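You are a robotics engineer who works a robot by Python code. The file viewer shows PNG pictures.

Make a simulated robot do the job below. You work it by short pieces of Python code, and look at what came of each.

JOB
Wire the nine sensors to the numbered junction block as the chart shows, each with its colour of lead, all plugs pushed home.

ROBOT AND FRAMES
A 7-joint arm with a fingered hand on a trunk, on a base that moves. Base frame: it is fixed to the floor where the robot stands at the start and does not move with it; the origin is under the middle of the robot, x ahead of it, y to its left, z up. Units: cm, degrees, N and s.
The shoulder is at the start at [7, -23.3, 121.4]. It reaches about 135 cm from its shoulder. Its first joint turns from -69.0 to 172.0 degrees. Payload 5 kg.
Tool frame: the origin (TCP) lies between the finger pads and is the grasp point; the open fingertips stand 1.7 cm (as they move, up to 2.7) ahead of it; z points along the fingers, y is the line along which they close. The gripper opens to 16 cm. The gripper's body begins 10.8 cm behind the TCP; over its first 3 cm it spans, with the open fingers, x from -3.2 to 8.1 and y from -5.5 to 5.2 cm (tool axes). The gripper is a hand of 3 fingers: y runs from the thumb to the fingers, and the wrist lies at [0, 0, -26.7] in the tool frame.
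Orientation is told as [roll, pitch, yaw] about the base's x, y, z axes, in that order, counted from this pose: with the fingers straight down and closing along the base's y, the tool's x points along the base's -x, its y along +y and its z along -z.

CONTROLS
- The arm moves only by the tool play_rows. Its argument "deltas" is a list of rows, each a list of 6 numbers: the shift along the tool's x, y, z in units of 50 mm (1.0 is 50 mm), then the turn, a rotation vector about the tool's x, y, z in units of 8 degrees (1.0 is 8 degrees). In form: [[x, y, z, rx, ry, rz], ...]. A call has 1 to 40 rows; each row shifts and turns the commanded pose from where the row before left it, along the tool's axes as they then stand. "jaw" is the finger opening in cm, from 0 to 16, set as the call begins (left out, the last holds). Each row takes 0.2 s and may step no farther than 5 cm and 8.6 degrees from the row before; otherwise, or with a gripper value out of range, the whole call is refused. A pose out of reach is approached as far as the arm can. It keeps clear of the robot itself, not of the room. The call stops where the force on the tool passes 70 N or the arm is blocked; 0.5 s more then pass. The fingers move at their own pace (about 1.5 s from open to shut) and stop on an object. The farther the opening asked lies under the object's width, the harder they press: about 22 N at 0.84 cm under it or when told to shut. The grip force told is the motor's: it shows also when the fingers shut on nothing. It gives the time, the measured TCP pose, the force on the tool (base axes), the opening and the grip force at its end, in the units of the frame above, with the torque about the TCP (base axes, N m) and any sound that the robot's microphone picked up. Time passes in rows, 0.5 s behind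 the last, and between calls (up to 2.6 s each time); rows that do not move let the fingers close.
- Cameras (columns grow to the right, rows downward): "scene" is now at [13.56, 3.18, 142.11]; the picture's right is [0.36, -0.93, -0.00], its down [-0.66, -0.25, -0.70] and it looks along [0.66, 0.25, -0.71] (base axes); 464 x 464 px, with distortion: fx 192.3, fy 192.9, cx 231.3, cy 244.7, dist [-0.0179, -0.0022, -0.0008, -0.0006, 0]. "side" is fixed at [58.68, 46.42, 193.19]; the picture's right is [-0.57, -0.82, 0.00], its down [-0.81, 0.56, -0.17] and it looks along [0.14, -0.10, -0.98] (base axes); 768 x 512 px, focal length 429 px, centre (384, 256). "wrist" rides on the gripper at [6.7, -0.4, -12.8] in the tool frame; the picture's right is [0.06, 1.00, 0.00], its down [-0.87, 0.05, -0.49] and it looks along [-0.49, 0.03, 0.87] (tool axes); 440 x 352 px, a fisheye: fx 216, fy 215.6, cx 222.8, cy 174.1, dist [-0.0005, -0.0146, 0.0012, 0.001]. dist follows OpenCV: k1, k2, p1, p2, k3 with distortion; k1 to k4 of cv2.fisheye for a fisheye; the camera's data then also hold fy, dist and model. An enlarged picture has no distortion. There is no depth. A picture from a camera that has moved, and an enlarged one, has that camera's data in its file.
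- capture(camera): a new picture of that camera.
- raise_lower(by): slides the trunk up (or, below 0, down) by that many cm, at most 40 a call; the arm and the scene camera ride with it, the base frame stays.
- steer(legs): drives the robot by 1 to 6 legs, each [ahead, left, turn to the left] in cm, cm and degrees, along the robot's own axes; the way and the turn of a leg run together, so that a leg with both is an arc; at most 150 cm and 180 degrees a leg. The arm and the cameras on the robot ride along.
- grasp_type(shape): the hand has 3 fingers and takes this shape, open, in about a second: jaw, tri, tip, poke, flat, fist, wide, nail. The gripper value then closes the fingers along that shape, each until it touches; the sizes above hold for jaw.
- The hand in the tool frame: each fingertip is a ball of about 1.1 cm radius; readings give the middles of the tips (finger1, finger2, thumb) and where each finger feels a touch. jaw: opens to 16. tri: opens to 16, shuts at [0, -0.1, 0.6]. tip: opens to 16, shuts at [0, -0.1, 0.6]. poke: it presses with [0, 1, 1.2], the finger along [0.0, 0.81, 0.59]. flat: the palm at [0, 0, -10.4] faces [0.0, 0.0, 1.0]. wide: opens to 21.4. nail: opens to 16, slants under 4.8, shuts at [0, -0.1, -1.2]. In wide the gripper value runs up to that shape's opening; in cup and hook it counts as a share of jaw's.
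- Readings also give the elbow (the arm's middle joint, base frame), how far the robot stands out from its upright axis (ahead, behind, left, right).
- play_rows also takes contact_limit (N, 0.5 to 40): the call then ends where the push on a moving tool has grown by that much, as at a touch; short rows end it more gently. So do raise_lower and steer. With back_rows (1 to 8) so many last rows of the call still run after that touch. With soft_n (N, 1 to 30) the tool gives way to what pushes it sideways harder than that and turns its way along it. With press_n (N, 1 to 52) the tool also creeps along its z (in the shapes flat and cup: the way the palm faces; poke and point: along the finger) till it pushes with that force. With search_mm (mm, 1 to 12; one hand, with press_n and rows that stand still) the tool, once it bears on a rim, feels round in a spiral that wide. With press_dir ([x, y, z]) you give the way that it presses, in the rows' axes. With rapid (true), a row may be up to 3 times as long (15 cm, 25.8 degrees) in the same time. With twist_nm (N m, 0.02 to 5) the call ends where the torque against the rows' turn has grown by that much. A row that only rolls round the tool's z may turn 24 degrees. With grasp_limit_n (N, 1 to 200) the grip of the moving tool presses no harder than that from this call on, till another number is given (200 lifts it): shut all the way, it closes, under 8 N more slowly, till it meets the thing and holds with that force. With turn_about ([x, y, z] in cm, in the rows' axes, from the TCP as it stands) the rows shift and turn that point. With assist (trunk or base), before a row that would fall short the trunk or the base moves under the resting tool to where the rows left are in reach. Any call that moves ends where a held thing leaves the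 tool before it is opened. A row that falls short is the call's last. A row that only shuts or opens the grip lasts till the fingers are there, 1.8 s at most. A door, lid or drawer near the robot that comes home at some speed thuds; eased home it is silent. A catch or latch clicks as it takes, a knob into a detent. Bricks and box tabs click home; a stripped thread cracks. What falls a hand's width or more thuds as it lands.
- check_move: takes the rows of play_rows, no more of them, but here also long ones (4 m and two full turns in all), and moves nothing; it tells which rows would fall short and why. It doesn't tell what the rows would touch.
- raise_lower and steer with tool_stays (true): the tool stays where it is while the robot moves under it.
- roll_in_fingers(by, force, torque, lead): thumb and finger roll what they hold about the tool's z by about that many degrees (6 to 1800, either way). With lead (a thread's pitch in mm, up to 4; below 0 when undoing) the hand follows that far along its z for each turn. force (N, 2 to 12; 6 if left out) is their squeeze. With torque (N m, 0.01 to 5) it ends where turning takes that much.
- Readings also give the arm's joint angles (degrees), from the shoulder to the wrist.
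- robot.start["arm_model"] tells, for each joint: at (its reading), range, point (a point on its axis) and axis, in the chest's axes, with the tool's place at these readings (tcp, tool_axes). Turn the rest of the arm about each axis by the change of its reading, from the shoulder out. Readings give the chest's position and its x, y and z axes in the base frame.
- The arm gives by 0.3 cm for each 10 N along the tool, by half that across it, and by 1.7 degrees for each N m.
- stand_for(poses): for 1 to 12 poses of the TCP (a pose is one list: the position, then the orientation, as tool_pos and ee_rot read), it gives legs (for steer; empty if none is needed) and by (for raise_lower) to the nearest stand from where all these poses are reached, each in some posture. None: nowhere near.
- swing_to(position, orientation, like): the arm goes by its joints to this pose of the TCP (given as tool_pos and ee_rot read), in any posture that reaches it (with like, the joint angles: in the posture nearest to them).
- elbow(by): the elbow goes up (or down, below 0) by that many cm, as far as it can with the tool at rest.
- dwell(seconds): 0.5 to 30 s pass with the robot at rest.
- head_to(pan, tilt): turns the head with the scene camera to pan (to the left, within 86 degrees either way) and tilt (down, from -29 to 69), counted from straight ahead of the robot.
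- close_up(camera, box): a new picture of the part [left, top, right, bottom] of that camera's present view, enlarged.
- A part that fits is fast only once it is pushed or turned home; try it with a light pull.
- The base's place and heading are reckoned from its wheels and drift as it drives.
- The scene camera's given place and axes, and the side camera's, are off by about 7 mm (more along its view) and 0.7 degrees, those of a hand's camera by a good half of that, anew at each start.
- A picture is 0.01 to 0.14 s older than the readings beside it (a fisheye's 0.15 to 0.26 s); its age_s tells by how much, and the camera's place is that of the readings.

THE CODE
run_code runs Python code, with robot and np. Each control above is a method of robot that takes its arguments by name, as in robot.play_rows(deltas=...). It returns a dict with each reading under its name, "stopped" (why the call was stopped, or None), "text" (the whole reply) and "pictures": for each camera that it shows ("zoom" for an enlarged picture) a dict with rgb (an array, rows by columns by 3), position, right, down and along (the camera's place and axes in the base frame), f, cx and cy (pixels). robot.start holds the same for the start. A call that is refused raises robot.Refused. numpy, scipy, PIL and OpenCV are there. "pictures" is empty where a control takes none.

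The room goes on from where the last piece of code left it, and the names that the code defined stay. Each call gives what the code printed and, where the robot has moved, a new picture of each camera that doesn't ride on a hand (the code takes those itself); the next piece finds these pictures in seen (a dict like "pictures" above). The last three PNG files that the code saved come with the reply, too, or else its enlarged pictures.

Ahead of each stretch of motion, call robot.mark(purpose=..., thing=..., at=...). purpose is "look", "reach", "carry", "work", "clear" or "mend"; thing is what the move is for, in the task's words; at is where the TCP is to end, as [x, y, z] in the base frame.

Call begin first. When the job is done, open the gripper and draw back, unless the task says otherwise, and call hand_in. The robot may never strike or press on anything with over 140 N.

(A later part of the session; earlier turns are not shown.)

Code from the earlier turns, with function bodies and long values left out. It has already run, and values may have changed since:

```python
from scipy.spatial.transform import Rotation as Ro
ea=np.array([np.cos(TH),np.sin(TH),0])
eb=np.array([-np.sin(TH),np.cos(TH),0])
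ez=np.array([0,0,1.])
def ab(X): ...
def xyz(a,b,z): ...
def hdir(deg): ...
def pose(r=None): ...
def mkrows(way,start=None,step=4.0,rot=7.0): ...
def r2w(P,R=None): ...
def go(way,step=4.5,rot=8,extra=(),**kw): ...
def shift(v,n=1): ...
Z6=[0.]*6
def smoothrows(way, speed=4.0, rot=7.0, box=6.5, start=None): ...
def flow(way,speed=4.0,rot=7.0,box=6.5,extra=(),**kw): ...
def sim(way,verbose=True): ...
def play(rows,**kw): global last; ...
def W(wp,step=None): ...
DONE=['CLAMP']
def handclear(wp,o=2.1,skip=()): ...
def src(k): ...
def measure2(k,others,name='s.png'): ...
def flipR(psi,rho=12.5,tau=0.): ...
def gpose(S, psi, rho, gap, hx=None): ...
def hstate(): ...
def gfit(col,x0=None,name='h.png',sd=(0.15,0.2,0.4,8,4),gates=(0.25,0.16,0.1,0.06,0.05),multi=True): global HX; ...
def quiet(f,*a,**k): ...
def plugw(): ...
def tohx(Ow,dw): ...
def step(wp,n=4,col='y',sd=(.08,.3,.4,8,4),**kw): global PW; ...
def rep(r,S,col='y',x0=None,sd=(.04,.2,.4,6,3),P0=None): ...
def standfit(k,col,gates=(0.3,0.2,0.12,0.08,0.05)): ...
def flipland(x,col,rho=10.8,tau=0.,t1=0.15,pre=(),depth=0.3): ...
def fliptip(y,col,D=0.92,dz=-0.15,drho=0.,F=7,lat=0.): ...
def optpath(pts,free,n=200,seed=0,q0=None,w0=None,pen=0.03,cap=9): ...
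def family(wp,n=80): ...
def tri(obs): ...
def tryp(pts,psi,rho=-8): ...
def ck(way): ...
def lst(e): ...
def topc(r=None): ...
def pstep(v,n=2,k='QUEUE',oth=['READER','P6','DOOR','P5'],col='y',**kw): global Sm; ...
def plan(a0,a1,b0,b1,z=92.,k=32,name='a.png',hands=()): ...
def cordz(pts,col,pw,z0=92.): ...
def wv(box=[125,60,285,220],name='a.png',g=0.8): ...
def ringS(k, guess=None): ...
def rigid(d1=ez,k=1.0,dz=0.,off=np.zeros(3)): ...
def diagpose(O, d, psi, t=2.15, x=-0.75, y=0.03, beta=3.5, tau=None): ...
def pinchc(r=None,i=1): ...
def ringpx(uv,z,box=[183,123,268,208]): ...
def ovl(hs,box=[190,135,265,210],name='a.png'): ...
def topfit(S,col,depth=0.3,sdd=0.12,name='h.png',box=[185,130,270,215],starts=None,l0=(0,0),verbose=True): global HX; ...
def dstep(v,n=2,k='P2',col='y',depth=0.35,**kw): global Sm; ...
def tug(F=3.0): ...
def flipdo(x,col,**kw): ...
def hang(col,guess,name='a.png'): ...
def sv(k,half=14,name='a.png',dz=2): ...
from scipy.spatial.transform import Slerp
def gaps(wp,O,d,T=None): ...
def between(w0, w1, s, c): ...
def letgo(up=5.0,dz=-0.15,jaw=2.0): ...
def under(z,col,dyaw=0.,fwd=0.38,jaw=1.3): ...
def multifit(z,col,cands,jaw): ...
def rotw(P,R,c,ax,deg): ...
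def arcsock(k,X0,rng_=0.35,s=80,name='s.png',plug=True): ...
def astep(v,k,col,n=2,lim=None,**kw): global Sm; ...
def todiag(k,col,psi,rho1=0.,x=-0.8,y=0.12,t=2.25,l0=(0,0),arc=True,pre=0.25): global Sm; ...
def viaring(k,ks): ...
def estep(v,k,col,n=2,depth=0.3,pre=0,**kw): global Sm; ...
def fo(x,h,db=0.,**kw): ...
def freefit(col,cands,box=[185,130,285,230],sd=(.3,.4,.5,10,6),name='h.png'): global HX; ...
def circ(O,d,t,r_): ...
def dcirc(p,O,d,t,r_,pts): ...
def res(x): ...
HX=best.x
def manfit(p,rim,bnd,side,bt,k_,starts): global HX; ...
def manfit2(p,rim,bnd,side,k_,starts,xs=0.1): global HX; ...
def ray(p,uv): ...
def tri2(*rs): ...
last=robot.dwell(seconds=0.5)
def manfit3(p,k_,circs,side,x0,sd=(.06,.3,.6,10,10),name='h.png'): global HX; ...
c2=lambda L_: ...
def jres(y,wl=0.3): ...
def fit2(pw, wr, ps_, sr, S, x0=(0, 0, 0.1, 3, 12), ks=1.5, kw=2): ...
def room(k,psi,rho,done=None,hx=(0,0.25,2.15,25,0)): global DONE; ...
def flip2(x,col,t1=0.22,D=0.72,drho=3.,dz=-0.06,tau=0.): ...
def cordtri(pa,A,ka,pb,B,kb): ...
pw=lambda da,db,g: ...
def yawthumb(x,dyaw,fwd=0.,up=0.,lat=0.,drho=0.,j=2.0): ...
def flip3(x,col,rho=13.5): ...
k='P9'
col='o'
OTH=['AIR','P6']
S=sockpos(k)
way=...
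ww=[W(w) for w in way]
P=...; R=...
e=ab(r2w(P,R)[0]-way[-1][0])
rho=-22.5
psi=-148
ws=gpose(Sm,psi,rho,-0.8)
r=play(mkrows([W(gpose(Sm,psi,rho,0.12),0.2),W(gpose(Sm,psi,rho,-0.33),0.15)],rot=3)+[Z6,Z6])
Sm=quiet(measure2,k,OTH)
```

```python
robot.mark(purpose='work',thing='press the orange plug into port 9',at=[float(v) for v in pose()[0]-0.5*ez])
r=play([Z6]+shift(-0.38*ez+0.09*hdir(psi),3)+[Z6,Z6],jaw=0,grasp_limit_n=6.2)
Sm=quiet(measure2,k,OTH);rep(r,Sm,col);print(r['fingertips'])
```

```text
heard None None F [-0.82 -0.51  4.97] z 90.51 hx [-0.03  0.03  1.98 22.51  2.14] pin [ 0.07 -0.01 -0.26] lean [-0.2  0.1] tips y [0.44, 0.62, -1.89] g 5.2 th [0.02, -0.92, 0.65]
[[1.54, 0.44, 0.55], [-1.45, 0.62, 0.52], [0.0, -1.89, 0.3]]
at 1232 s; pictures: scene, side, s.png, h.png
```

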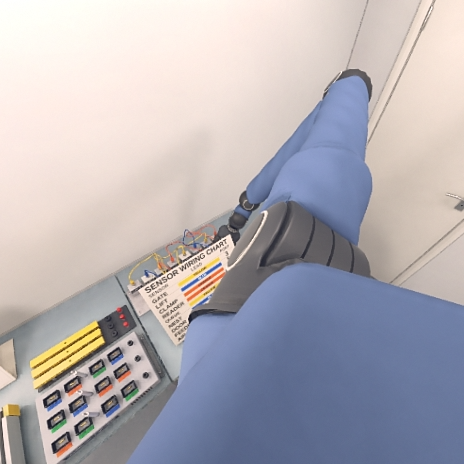

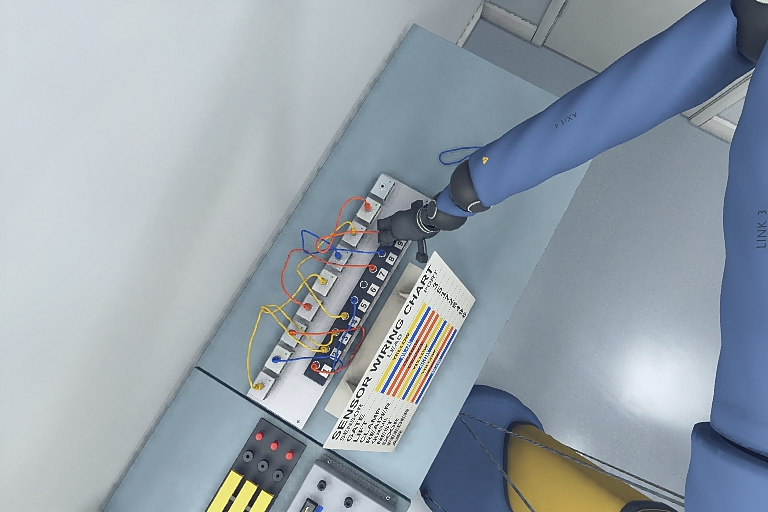

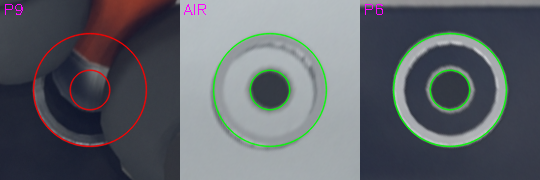

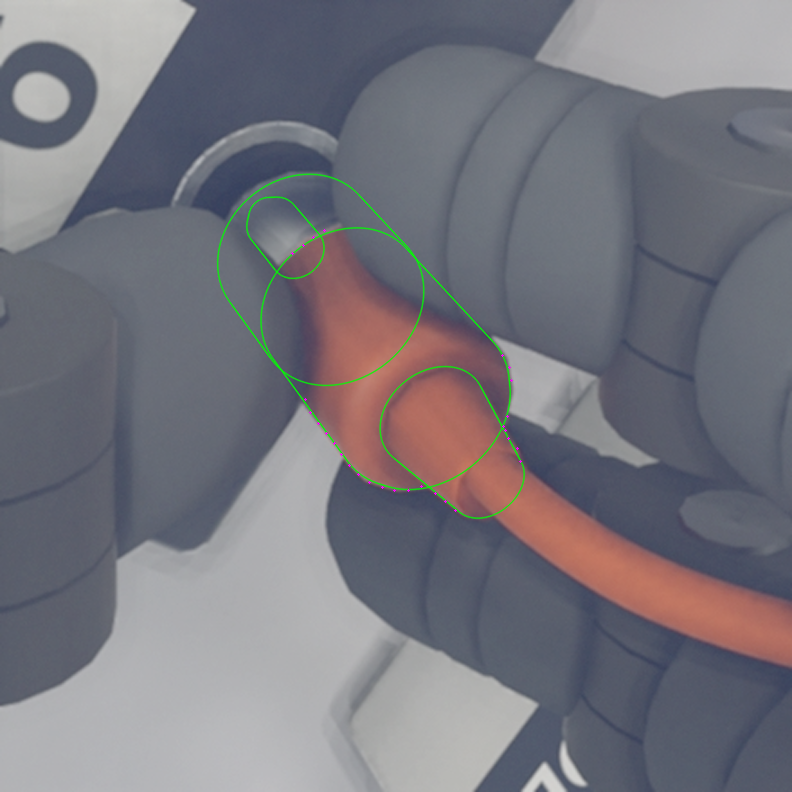

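```python
r=play(shift(-0.15*ez+0.05*hdir(psi),2)+[Z6,Z6],jaw=0,grasp_limit_n=6.2)
Sm=quiet(measure2,k,OTH);rep(r,Sm,col);print(r['fingertips'])
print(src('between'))
O,d=plugw();w0=r2w(*pose());c=O+2.25*d
for ps,r1 in ((-165,0),(-172,0),(-180,0),(-165,-6),(-172,-5)):
    R1=flipR(ps,r1,0);w1=(c-R1@np.array([-0.8,0.05,0.55]),R1);w00=(w0[0]+0.25*ez,w0[1])
    ws_=[between(w00,w1,s,c) for s in (0.25,0.5,0.75,1)]
    print(ps,r1,[handclear(w,1.45).split()[-2] for w in ws_],handclear((w1[0]-0.7*ez,R1),0.3),np.round(sim(ws_,False),1))
```

```text
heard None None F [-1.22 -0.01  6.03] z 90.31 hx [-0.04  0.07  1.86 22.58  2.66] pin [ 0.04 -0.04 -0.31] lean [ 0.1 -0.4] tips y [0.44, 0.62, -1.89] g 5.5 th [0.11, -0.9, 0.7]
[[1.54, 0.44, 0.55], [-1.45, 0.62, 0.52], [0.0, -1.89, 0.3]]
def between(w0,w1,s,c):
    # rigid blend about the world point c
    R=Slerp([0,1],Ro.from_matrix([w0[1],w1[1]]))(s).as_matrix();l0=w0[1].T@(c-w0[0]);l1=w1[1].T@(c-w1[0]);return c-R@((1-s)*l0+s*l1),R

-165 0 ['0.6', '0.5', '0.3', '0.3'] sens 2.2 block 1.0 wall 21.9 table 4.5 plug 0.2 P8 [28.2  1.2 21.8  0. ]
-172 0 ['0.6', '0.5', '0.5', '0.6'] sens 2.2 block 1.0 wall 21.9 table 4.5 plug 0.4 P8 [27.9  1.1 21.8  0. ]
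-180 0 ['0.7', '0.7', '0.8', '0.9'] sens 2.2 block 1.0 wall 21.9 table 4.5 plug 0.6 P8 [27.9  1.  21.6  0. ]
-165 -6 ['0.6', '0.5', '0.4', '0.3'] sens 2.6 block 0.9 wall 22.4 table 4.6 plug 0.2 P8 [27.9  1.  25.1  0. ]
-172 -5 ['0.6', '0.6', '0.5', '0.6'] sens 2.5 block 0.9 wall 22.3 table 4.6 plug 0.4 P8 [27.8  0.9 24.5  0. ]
at 1233 s; pictures: scene, side, s.png, h.png
```

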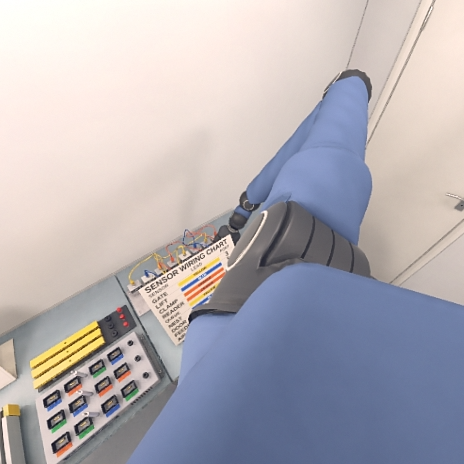

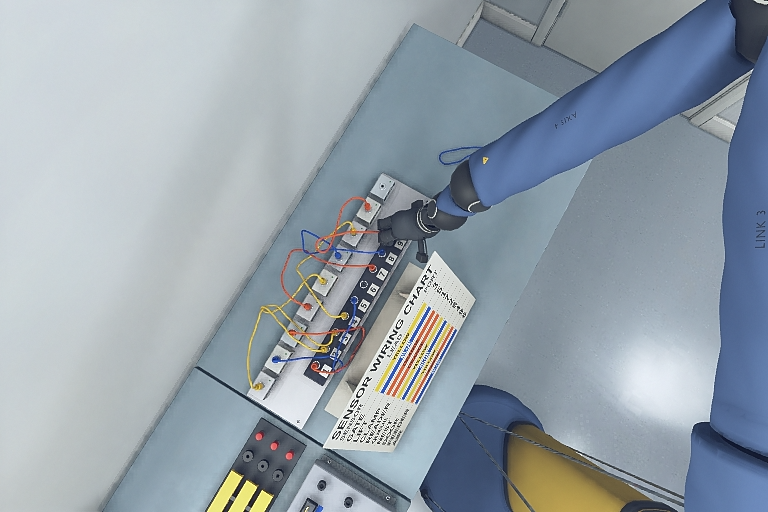

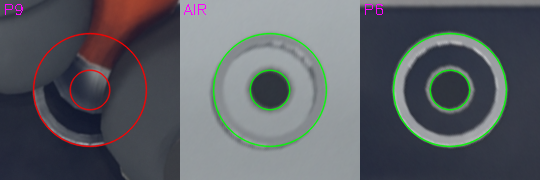

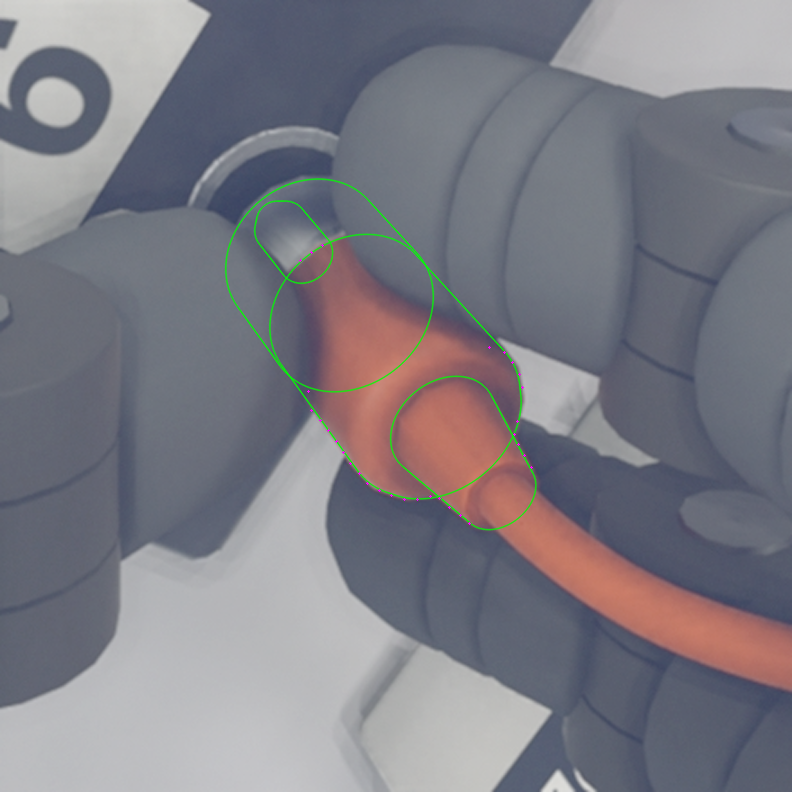

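```python
r=play(shift(0.05*ez,1)+[Z6,Z6,Z6],jaw=1.45,grasp_limit_n=6);print(r['fingertips'],r.get('touch'),r['mean force'])
Sm=quiet(measure2,k,OTH);x=topfit(Sm,col,depth=0.3,sdd=0.15);O,d=plugw();print(gaps(r2w(*pose()),O,d))
```

```text
[[1.54, 1.74, 0.61], [-1.47, 1.82, 0.61], [0.04, -1.88, 0.51]] None [0.03, 0.31, 0.26]
topfit lean [3.7 3.3] depth 0.24 pin off [0.03 0.01] q 159 hx [ 0.06  0.31  1.71 27.57  1.36]
(array([0.33, 0.39, 0.21]), array([2.33, 2.44, 0.78]))
at 1235 s; pictures: scene, side, s.png, h.png
```

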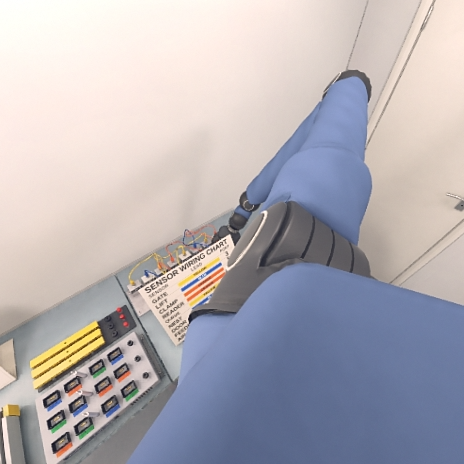

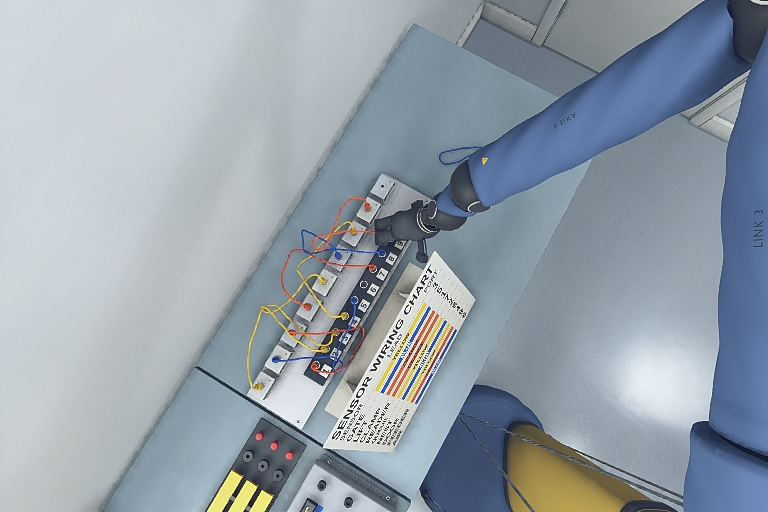

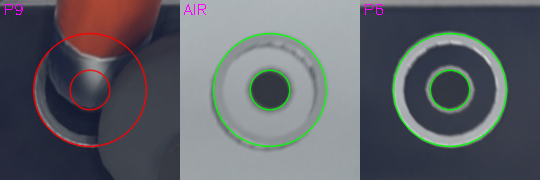

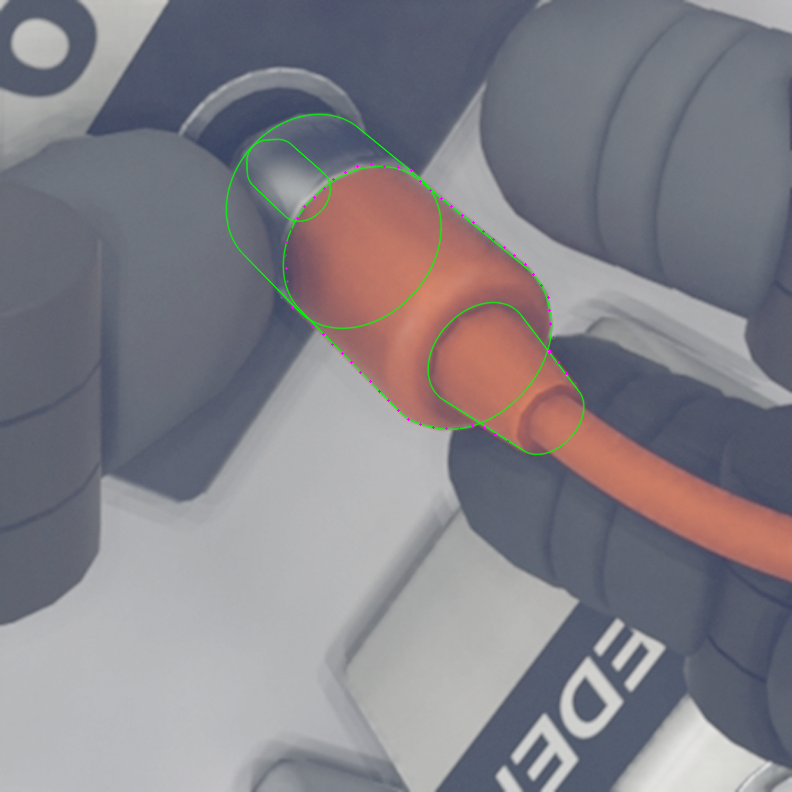

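```python
def todiag2(k,col,psi1,rho1=0.,x=-0.8,y=0.0,t=2.25,l0=(0,0),pre=0.2,run=True,minchart=0.9,lag=1.4):
    global Sm
    O,d=plugw();P0,R0_=r2w(*pose());P0=P0+pre*ez;c=O+t*d;yy=-R0_[:,1];ps0=np.degrees(np.arctan2(yy@eb,yy@ea));dps=(psi1-ps0+180)%360-180
    R1=flipR(psi1,rho1,0);Q=lambda a:Ro.from_rotvec(np.radians(a)*ez).as_matrix();Rm=Q(-dps)@R1;l0_=R0_.T@(c-P0);l1=np.array([x,y,0.55]);ws=[]
    for s in (0.2,0.4,0.6,0.8,1):
        R=Q(dps*s**lag)@Slerp([0,1],Ro.from_matrix([R0_,Rm]))(s).as_matrix();ws.append((c-R@((1-s)*l0_+s*l1),R))
    g=[gaps(w,O,d)[0].min().round(2) for w in ws];print('gaps',g,[handclear(w,1.45).split()[-2] for w in ws],handclear(ws[-1],1.45));m=sim(ws,False);print(np.round(m,1))
    assert m[0]>3 and m[1]>minchart and min(g)>0.0
    if not run: return
    r=go([W(w) for w in ws],rot=7,extra=[Z6]);HX[:]=tohx(O,d);Sm=quiet(measure2,k,OTH)
    x_=topfit(Sm,col,depth=0.3,sdd=0.15,l0=l0);O,d=plugw();print(gaps(r2w(*pose()),O,d),r.get('touch'));return x_
psi=-175
x=todiag2(k,col,psi,l0=(5,2))
```

```text
gaps [0.25, 0.27, 0.28, 0.29, 0.28] ['0.6', '0.5', '0.5', '0.6', '0.8'] sens 2.0 block 2.0 wall 21.3 table 5.5 plug 0.8 P8
[27.8  1.2 21.4  0. ]
t 1237.2 stopped: None
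  tool_pos [76.15, 32.54, 90.85] | ee_rot [-0.1, -0.3, -59.9] | ft_force [0.9, -0.2, 1.0] | torque [0.0, -0.01, 0.04] | opening 1.46 | grip_force 0.0 | fingertips [[1.54, 1.74, 0.61], [-1.47, 1.82, 0.61], [0.04, -1.88, 0.51]] | joint angles [31.6, 94.2, -68.4, 110.4, -54.2, -9.1, 126.6] | elbow [63.22, 0.8, 152.58]
  * joints allow a turn about the tool's z of [40.0, -290.0]
   pinch ab [82.92 -2.26 90.32] psi 70.7 tilt -0.3 roll -2.7 elbow ab [ 58. -25. 153.] chart 5.6 wall 21.6
topfit lean [7.9 2.4] depth 0.28 pin off [0.01 0.02] q 131 hx [-0.99  0.24  2.46  7.94 -1.39]
(array([1.3 , 0.  , 0.58]), array([2.72, 2.66, 2.28])) None
at 1237 s; pictures: scene, side, s.png, h.png
```

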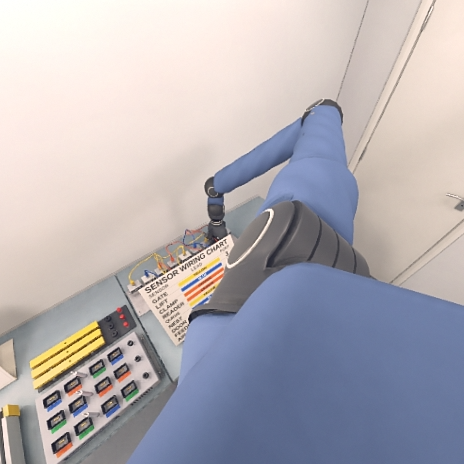

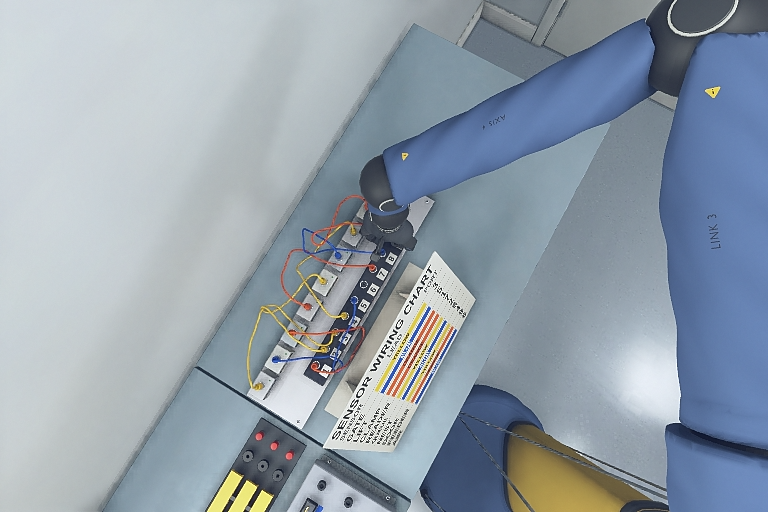

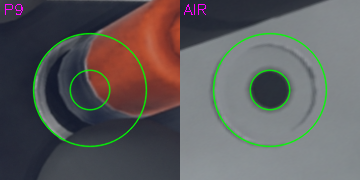

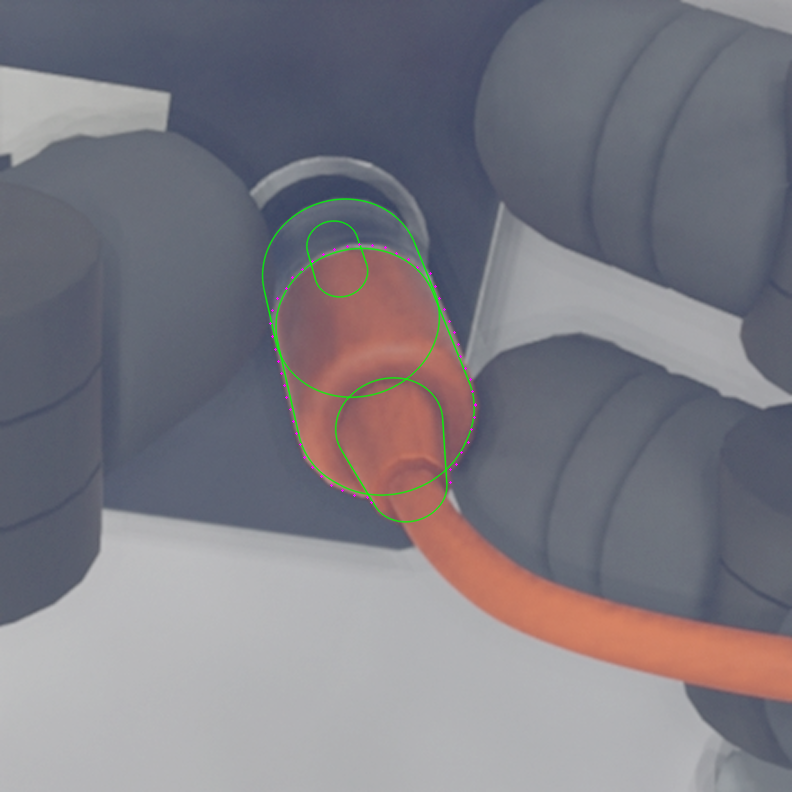

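```python
P,R=pose();r=play(shift(R@np.array([-0.22,0.0,0.2]),1)+[Z6]*2);
P,R=pose();r=play(shift(R@np.array([0,-0.12,0]),2)+[Z6]*4,jaw=0,grasp_limit_n=6);print(r['fingertips'],r.get('touch'),ab(np.array(r['mean force'])),r['grip_force'])
Sm=quiet(measure2,k,OTH);x=topfit(Sm,col,depth=0.3,sdd=0.15,l0=(6,2))
```

```text
[[1.44, 0.31, 0.58], [-1.49, 1.52, 0.67], [0.03, -1.34, 0.48]] [None, [-1.22, 0.77, 0.51], [-0.42, -0.5, 0.59]] [-0.38 -0.   -0.11] 6.3
topfit lean [7.5 1.6] depth 0.19 pin off [ 0.07 -0.03] q 87 hx [-0.65  0.22  1.82  7.46 -0.68]
at 1240 s; pictures: scene, side, s.png, h.png
```

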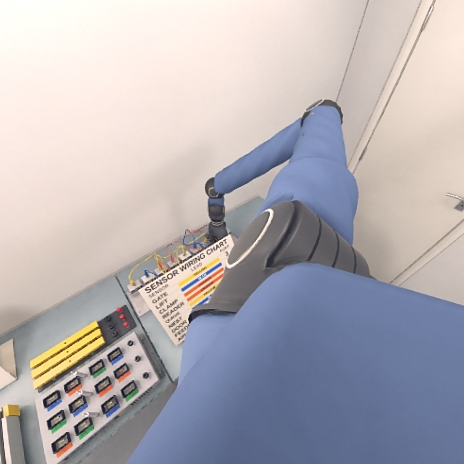

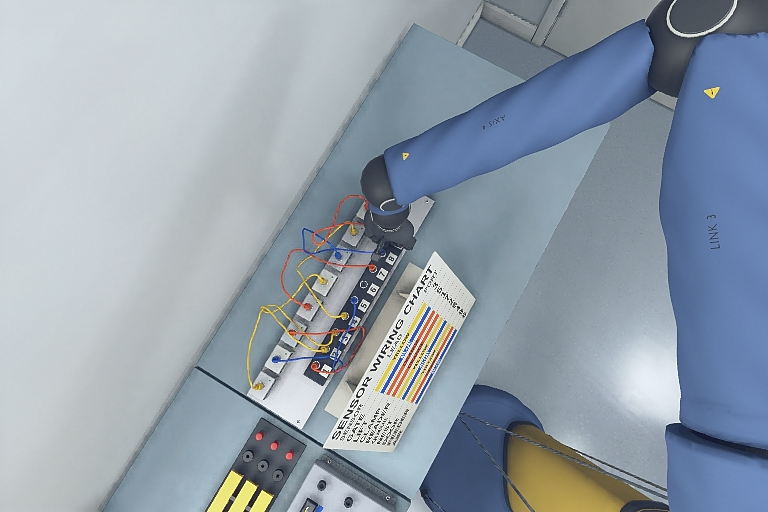

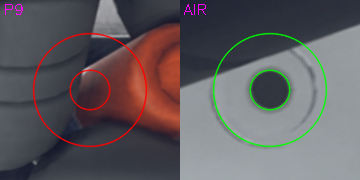

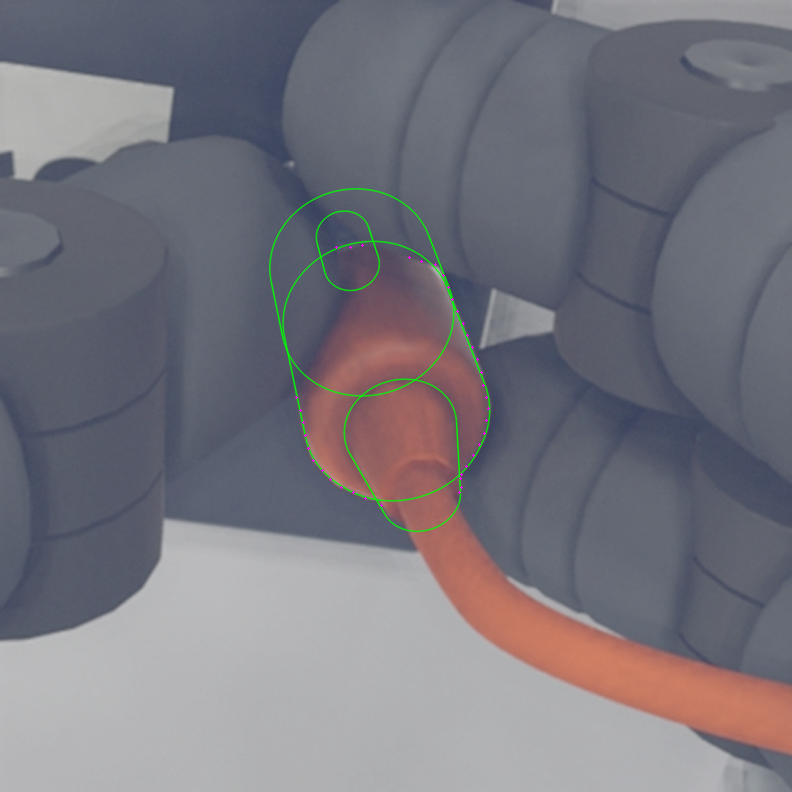

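```python
P,R=r2w(*pose());w1=rigid(k=0.9,dz=-0.1,off=R@np.array([0.0,-0.2,0]));print(handclear((w1[0]-0.8*ez,w1[1]),0.3));m=sim([w1,(w1[0]-0.8*ez,w1[1])]);assert m[1]>1.2
r=play(mkrows([W(w1,0.2)],rot=3)+[Z6]*3,jaw=0,grasp_limit_n=16);print(r['fingertips'],r.get('touch'),ab(np.array(r['mean force'])),r['grip_force'])
Sm=measure2(k,OTH);x=topfit(Sm,col,depth=0.3,sdd=0.15,l0=(1,1))
```

```text
sens 2.7 block 0.4 wall 22.8 table 4.1 plug 0.4 P8
    [82. -2. 90.] [ 29.  97. -72. 114. -42. -14. 125.] m 30 chart 2.8 wall 25.4
    [82. -2. 90.] [ 29.  97. -72. 113. -42. -14. 125.] m 31 chart 2.8 wall 25.4
[[1.58, 0.0, 0.32], [-1.49, 1.52, 0.67], [-0.03, -1.11, 0.32]] [None, [-1.2, 0.95, 0.56], [-0.22, -0.42, 0.39]] [ 2.28 -0.11 -0.42] 15.9
   P9 off [0.56 0.55] q 0.05
   AIR off [-0.1  -0.09] q 0.41
socket shift [-0.08  0.15 -0.04] rot [0.   0.01 0.  ] sd [0.18 0.12 0.13] px 0.0 ['AIR']
pin end - socket [-0.14  0.11 -0.05]
topfit lean [-0.2 -0.1] depth 0.20 pin off [0.03 0.01] q 76 hx [-0.78  0.35  1.98  6.87 -0.46]
at 1241 s; pictures: scene, side, s.png, h.png
```

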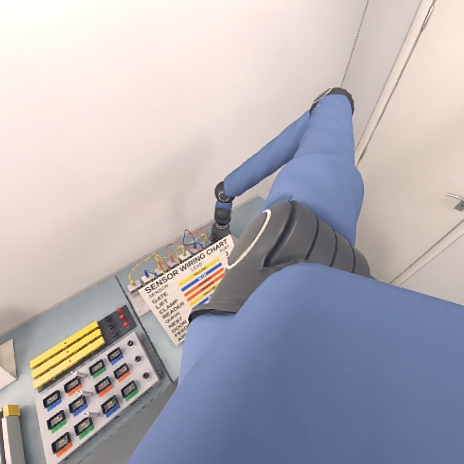

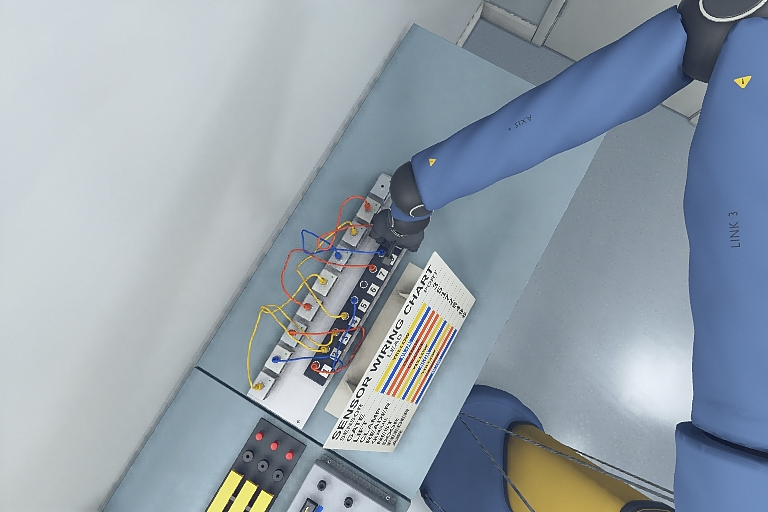

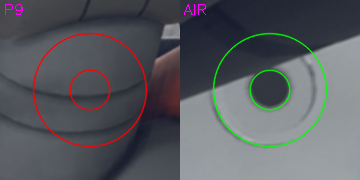

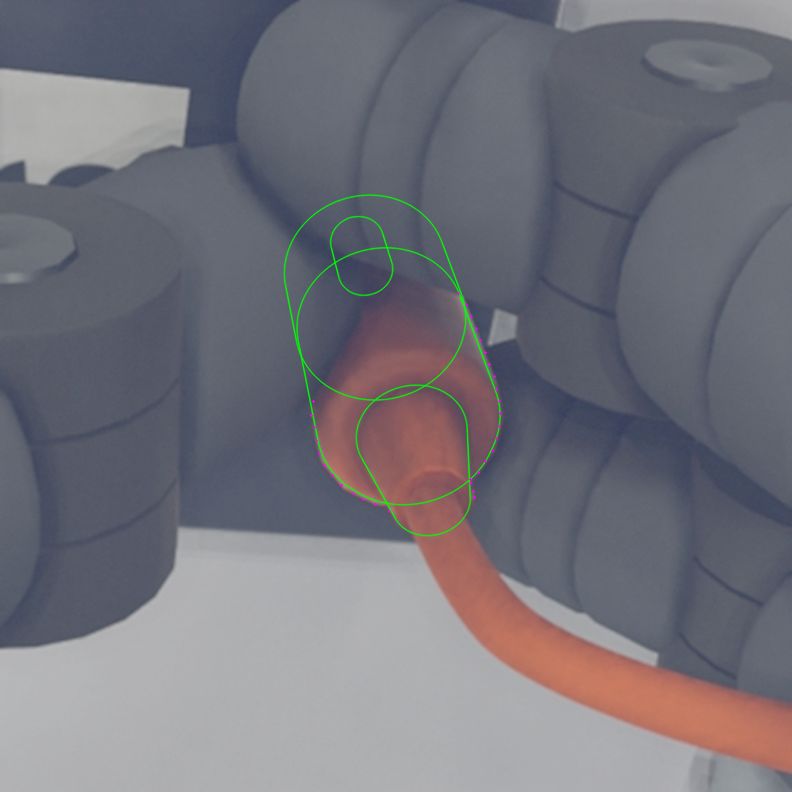

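```python
x=dstep(-0.8*ez+0.08*ea,4,k=k,col=col,depth=0.5,jaw=0)
```

```text
heard None None F [ 0.82 -0.07 10.38] down 0.45 z 90.15 [None, [-1.1, 0.91, 0.53], [-0.22, -0.39, 0.42]] [0.0, 1.52, -1.09] 16.1
topfit lean [ 0.5 -0.7] depth 0.36 pin off [0.04 0.02] q 83 hx [-0.73  0.39  1.7   7.66  0.5 ]
at 1242 s; pictures: scene, side, s.png, h.png
```

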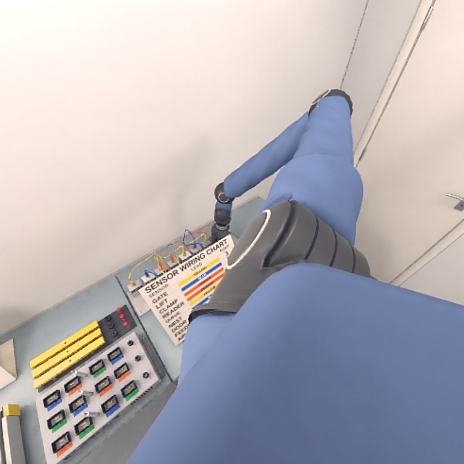

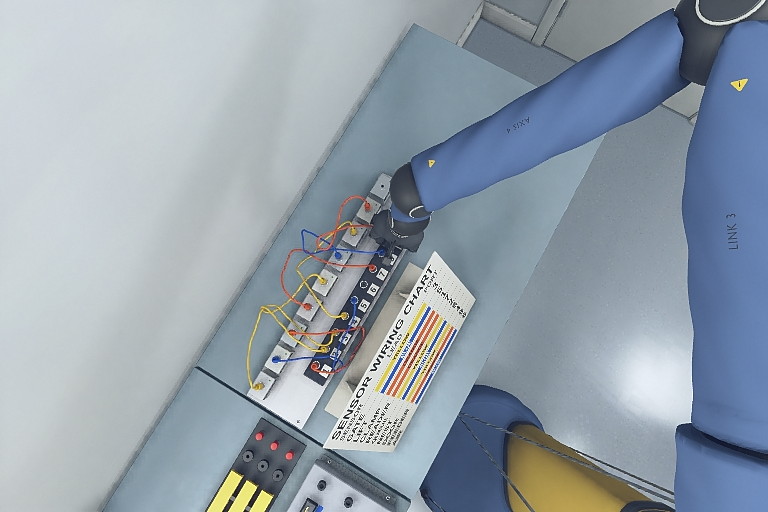

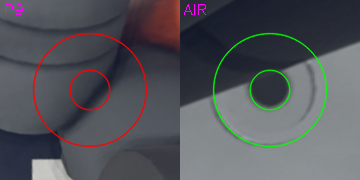

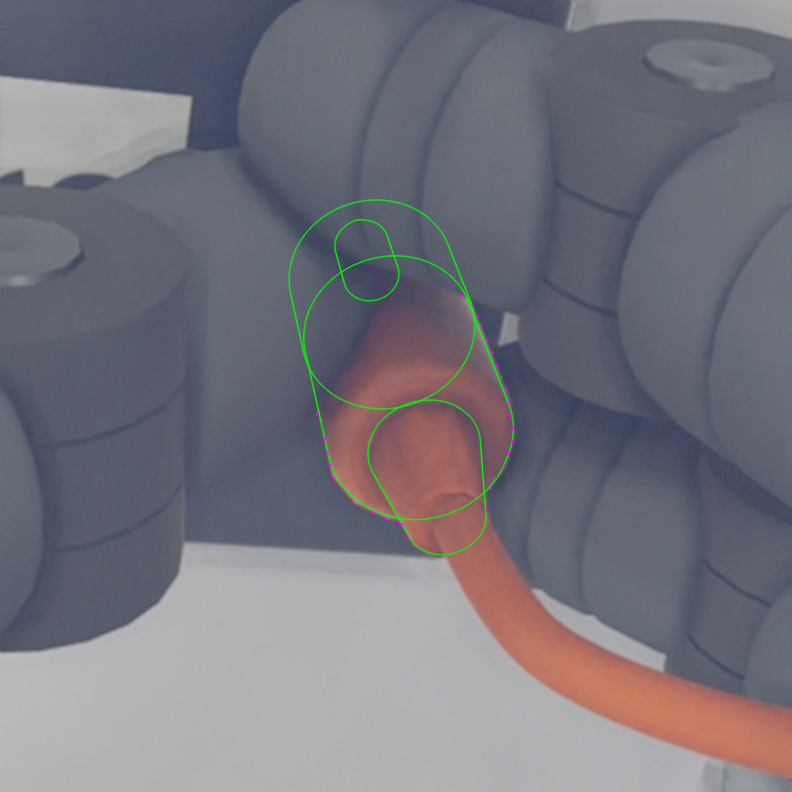

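```python
x=dstep(-0.5*ez+0.03*ea,3,k=k,col=col,depth=0.7,jaw=0)
```

```text
heard snap None F [-1.02 -0.2  11.92] down 0.45 z 89.70 [None, [-1.18, 0.86, 0.45], [-0.24, -0.42, 0.43]] [0.0, 1.52, -1.09] 16.0
topfit lean [0.3 2.8] depth 0.65 pin off [0.03 0.01] q 85 hx [-0.71  0.37  1.55  7.85 -2.88]
at 1243 s; pictures: scene, side, s.png, h.png
```

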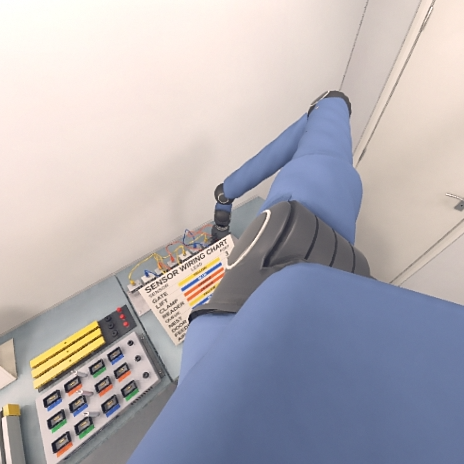

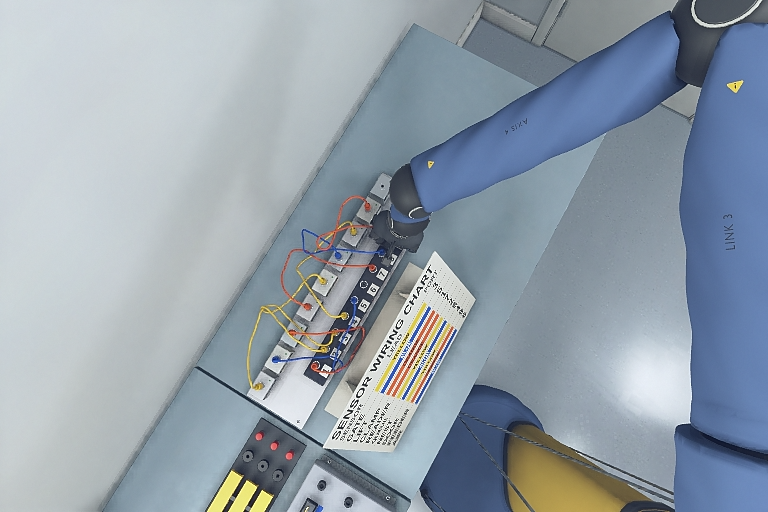

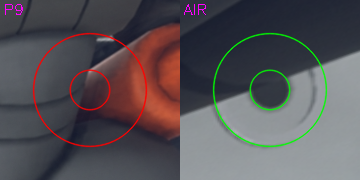

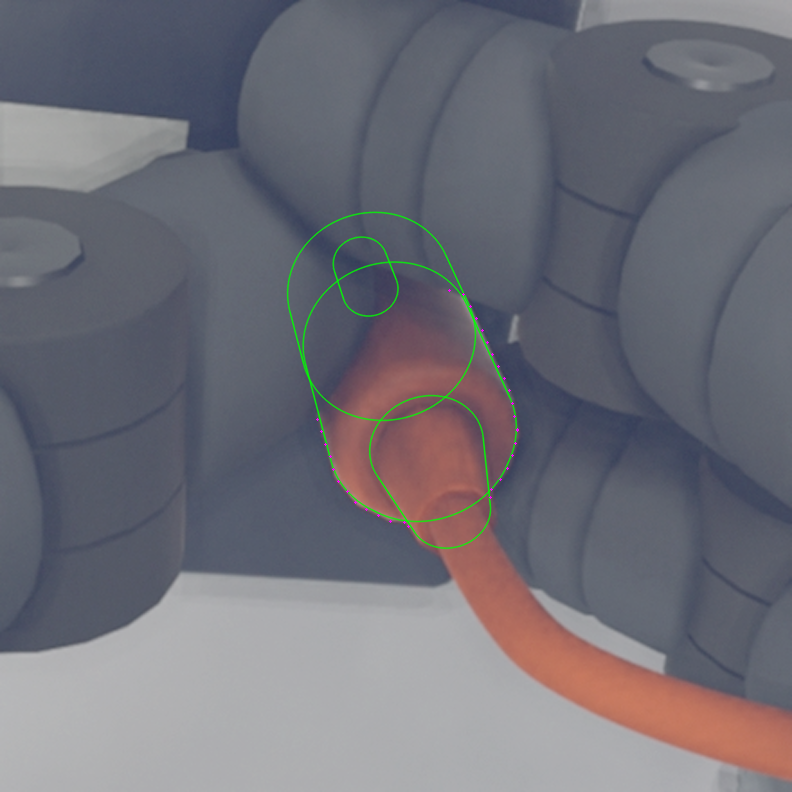

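```python
x=dstep(1.1*ez-0.03*ea,5,k=k,col=col,depth=0.8,jaw=0)
```

```text
heard None None F [ 0.61 -1.67 -1.  ] down -0.28 z 89.98 [None, [-1.08, 0.83, 0.64], [-0.06, -0.45, 0.44]] [0.0, 1.59, -1.22] 15.6
topfit lean [-0.2  2.9] depth 0.72 pin off [0.02 0.01] q 73 hx [-0.72  0.38  1.87  7.06 -3.35]
at 1245 s; pictures: scene, side, s.png, h.png
```

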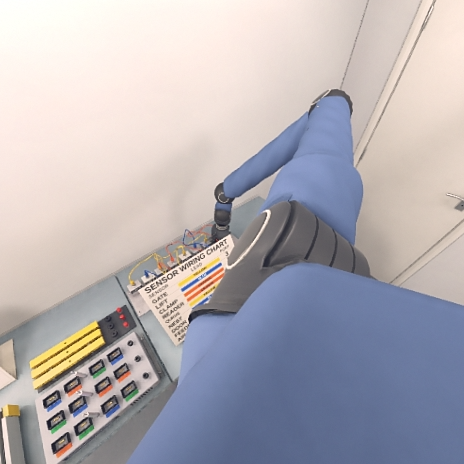

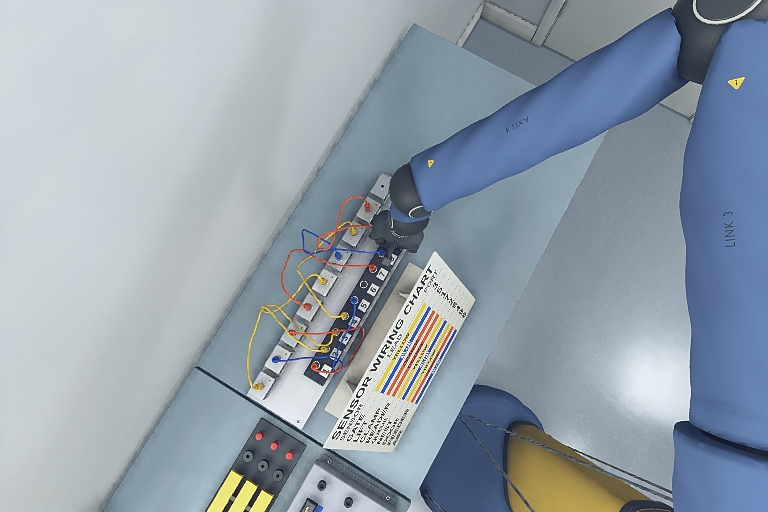

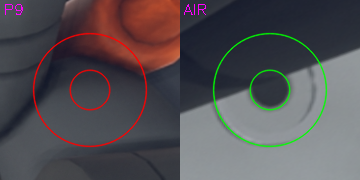

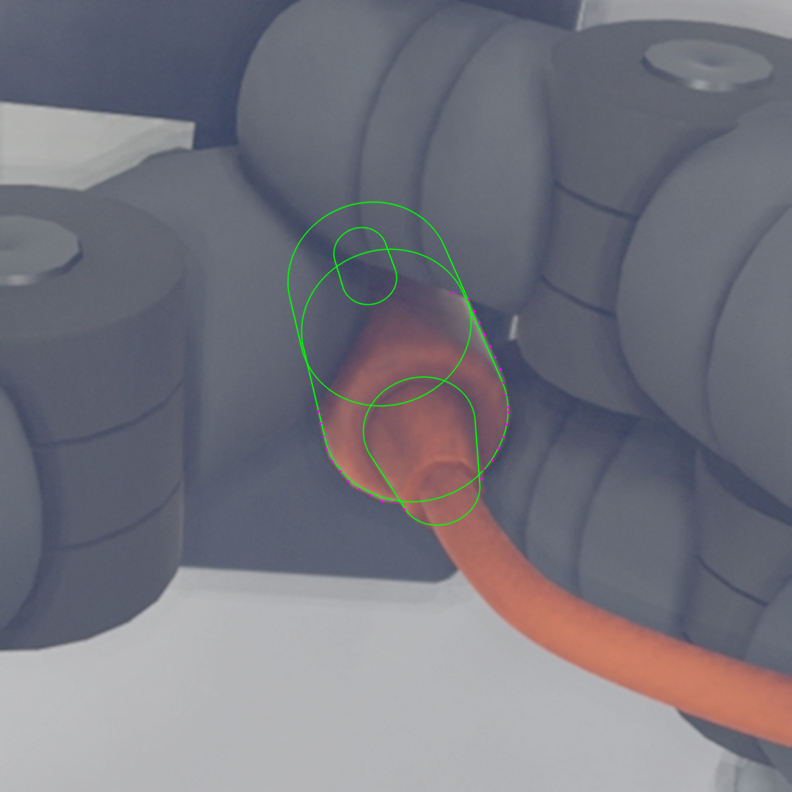

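```python
x=dstep(0.2*ez-0.03*eb,1,k=k,col=col,depth=0.8,jaw=0)
F=last['mean force'][2]
if F<-1.5:
    DONE.append('P9')
    robot.mark(purpose='clear',thing='orange plug in port 9',at=[float(v) for v in pose()[0]+8*ez])
    P,R=r2w(*pose());m=sim([(P+1*ez+0.3*ea,R),(P+8*ez+0.3*ea,R)]);assert m[1]>1.5
    r=letgo(up=8,dz=0,jaw=2.0)
    wv([0,0,440,352],'a.png',0.7)
```

```text
heard None None F [ 0.06 -0.73 -3.42] down -0.13 z 90.11 [None, [-1.11, 0.93, 0.58], [-0.11, -0.46, 0.38]] [0.0, 1.59, -1.22] 15.9
topfit lean [-0.   1.7] depth 0.68 pin off [0.02 0.01] q 68 hx [-0.71  0.38  1.98  7.06 -2.17]
    [83. -2. 91.] [ 30.  98. -71. 114. -43. -14. 125.] m 30 chart 3.2 wall 25.1
    [83. -2. 98.] [ 32. 102. -67. 119. -49. -11. 128.] m 25 chart 3.6 wall 25.1
let go None [-1.24 -0.53  0.9 ] None None
at 1247 s; pictures: scene, side, s.png, h.png, a.png
```

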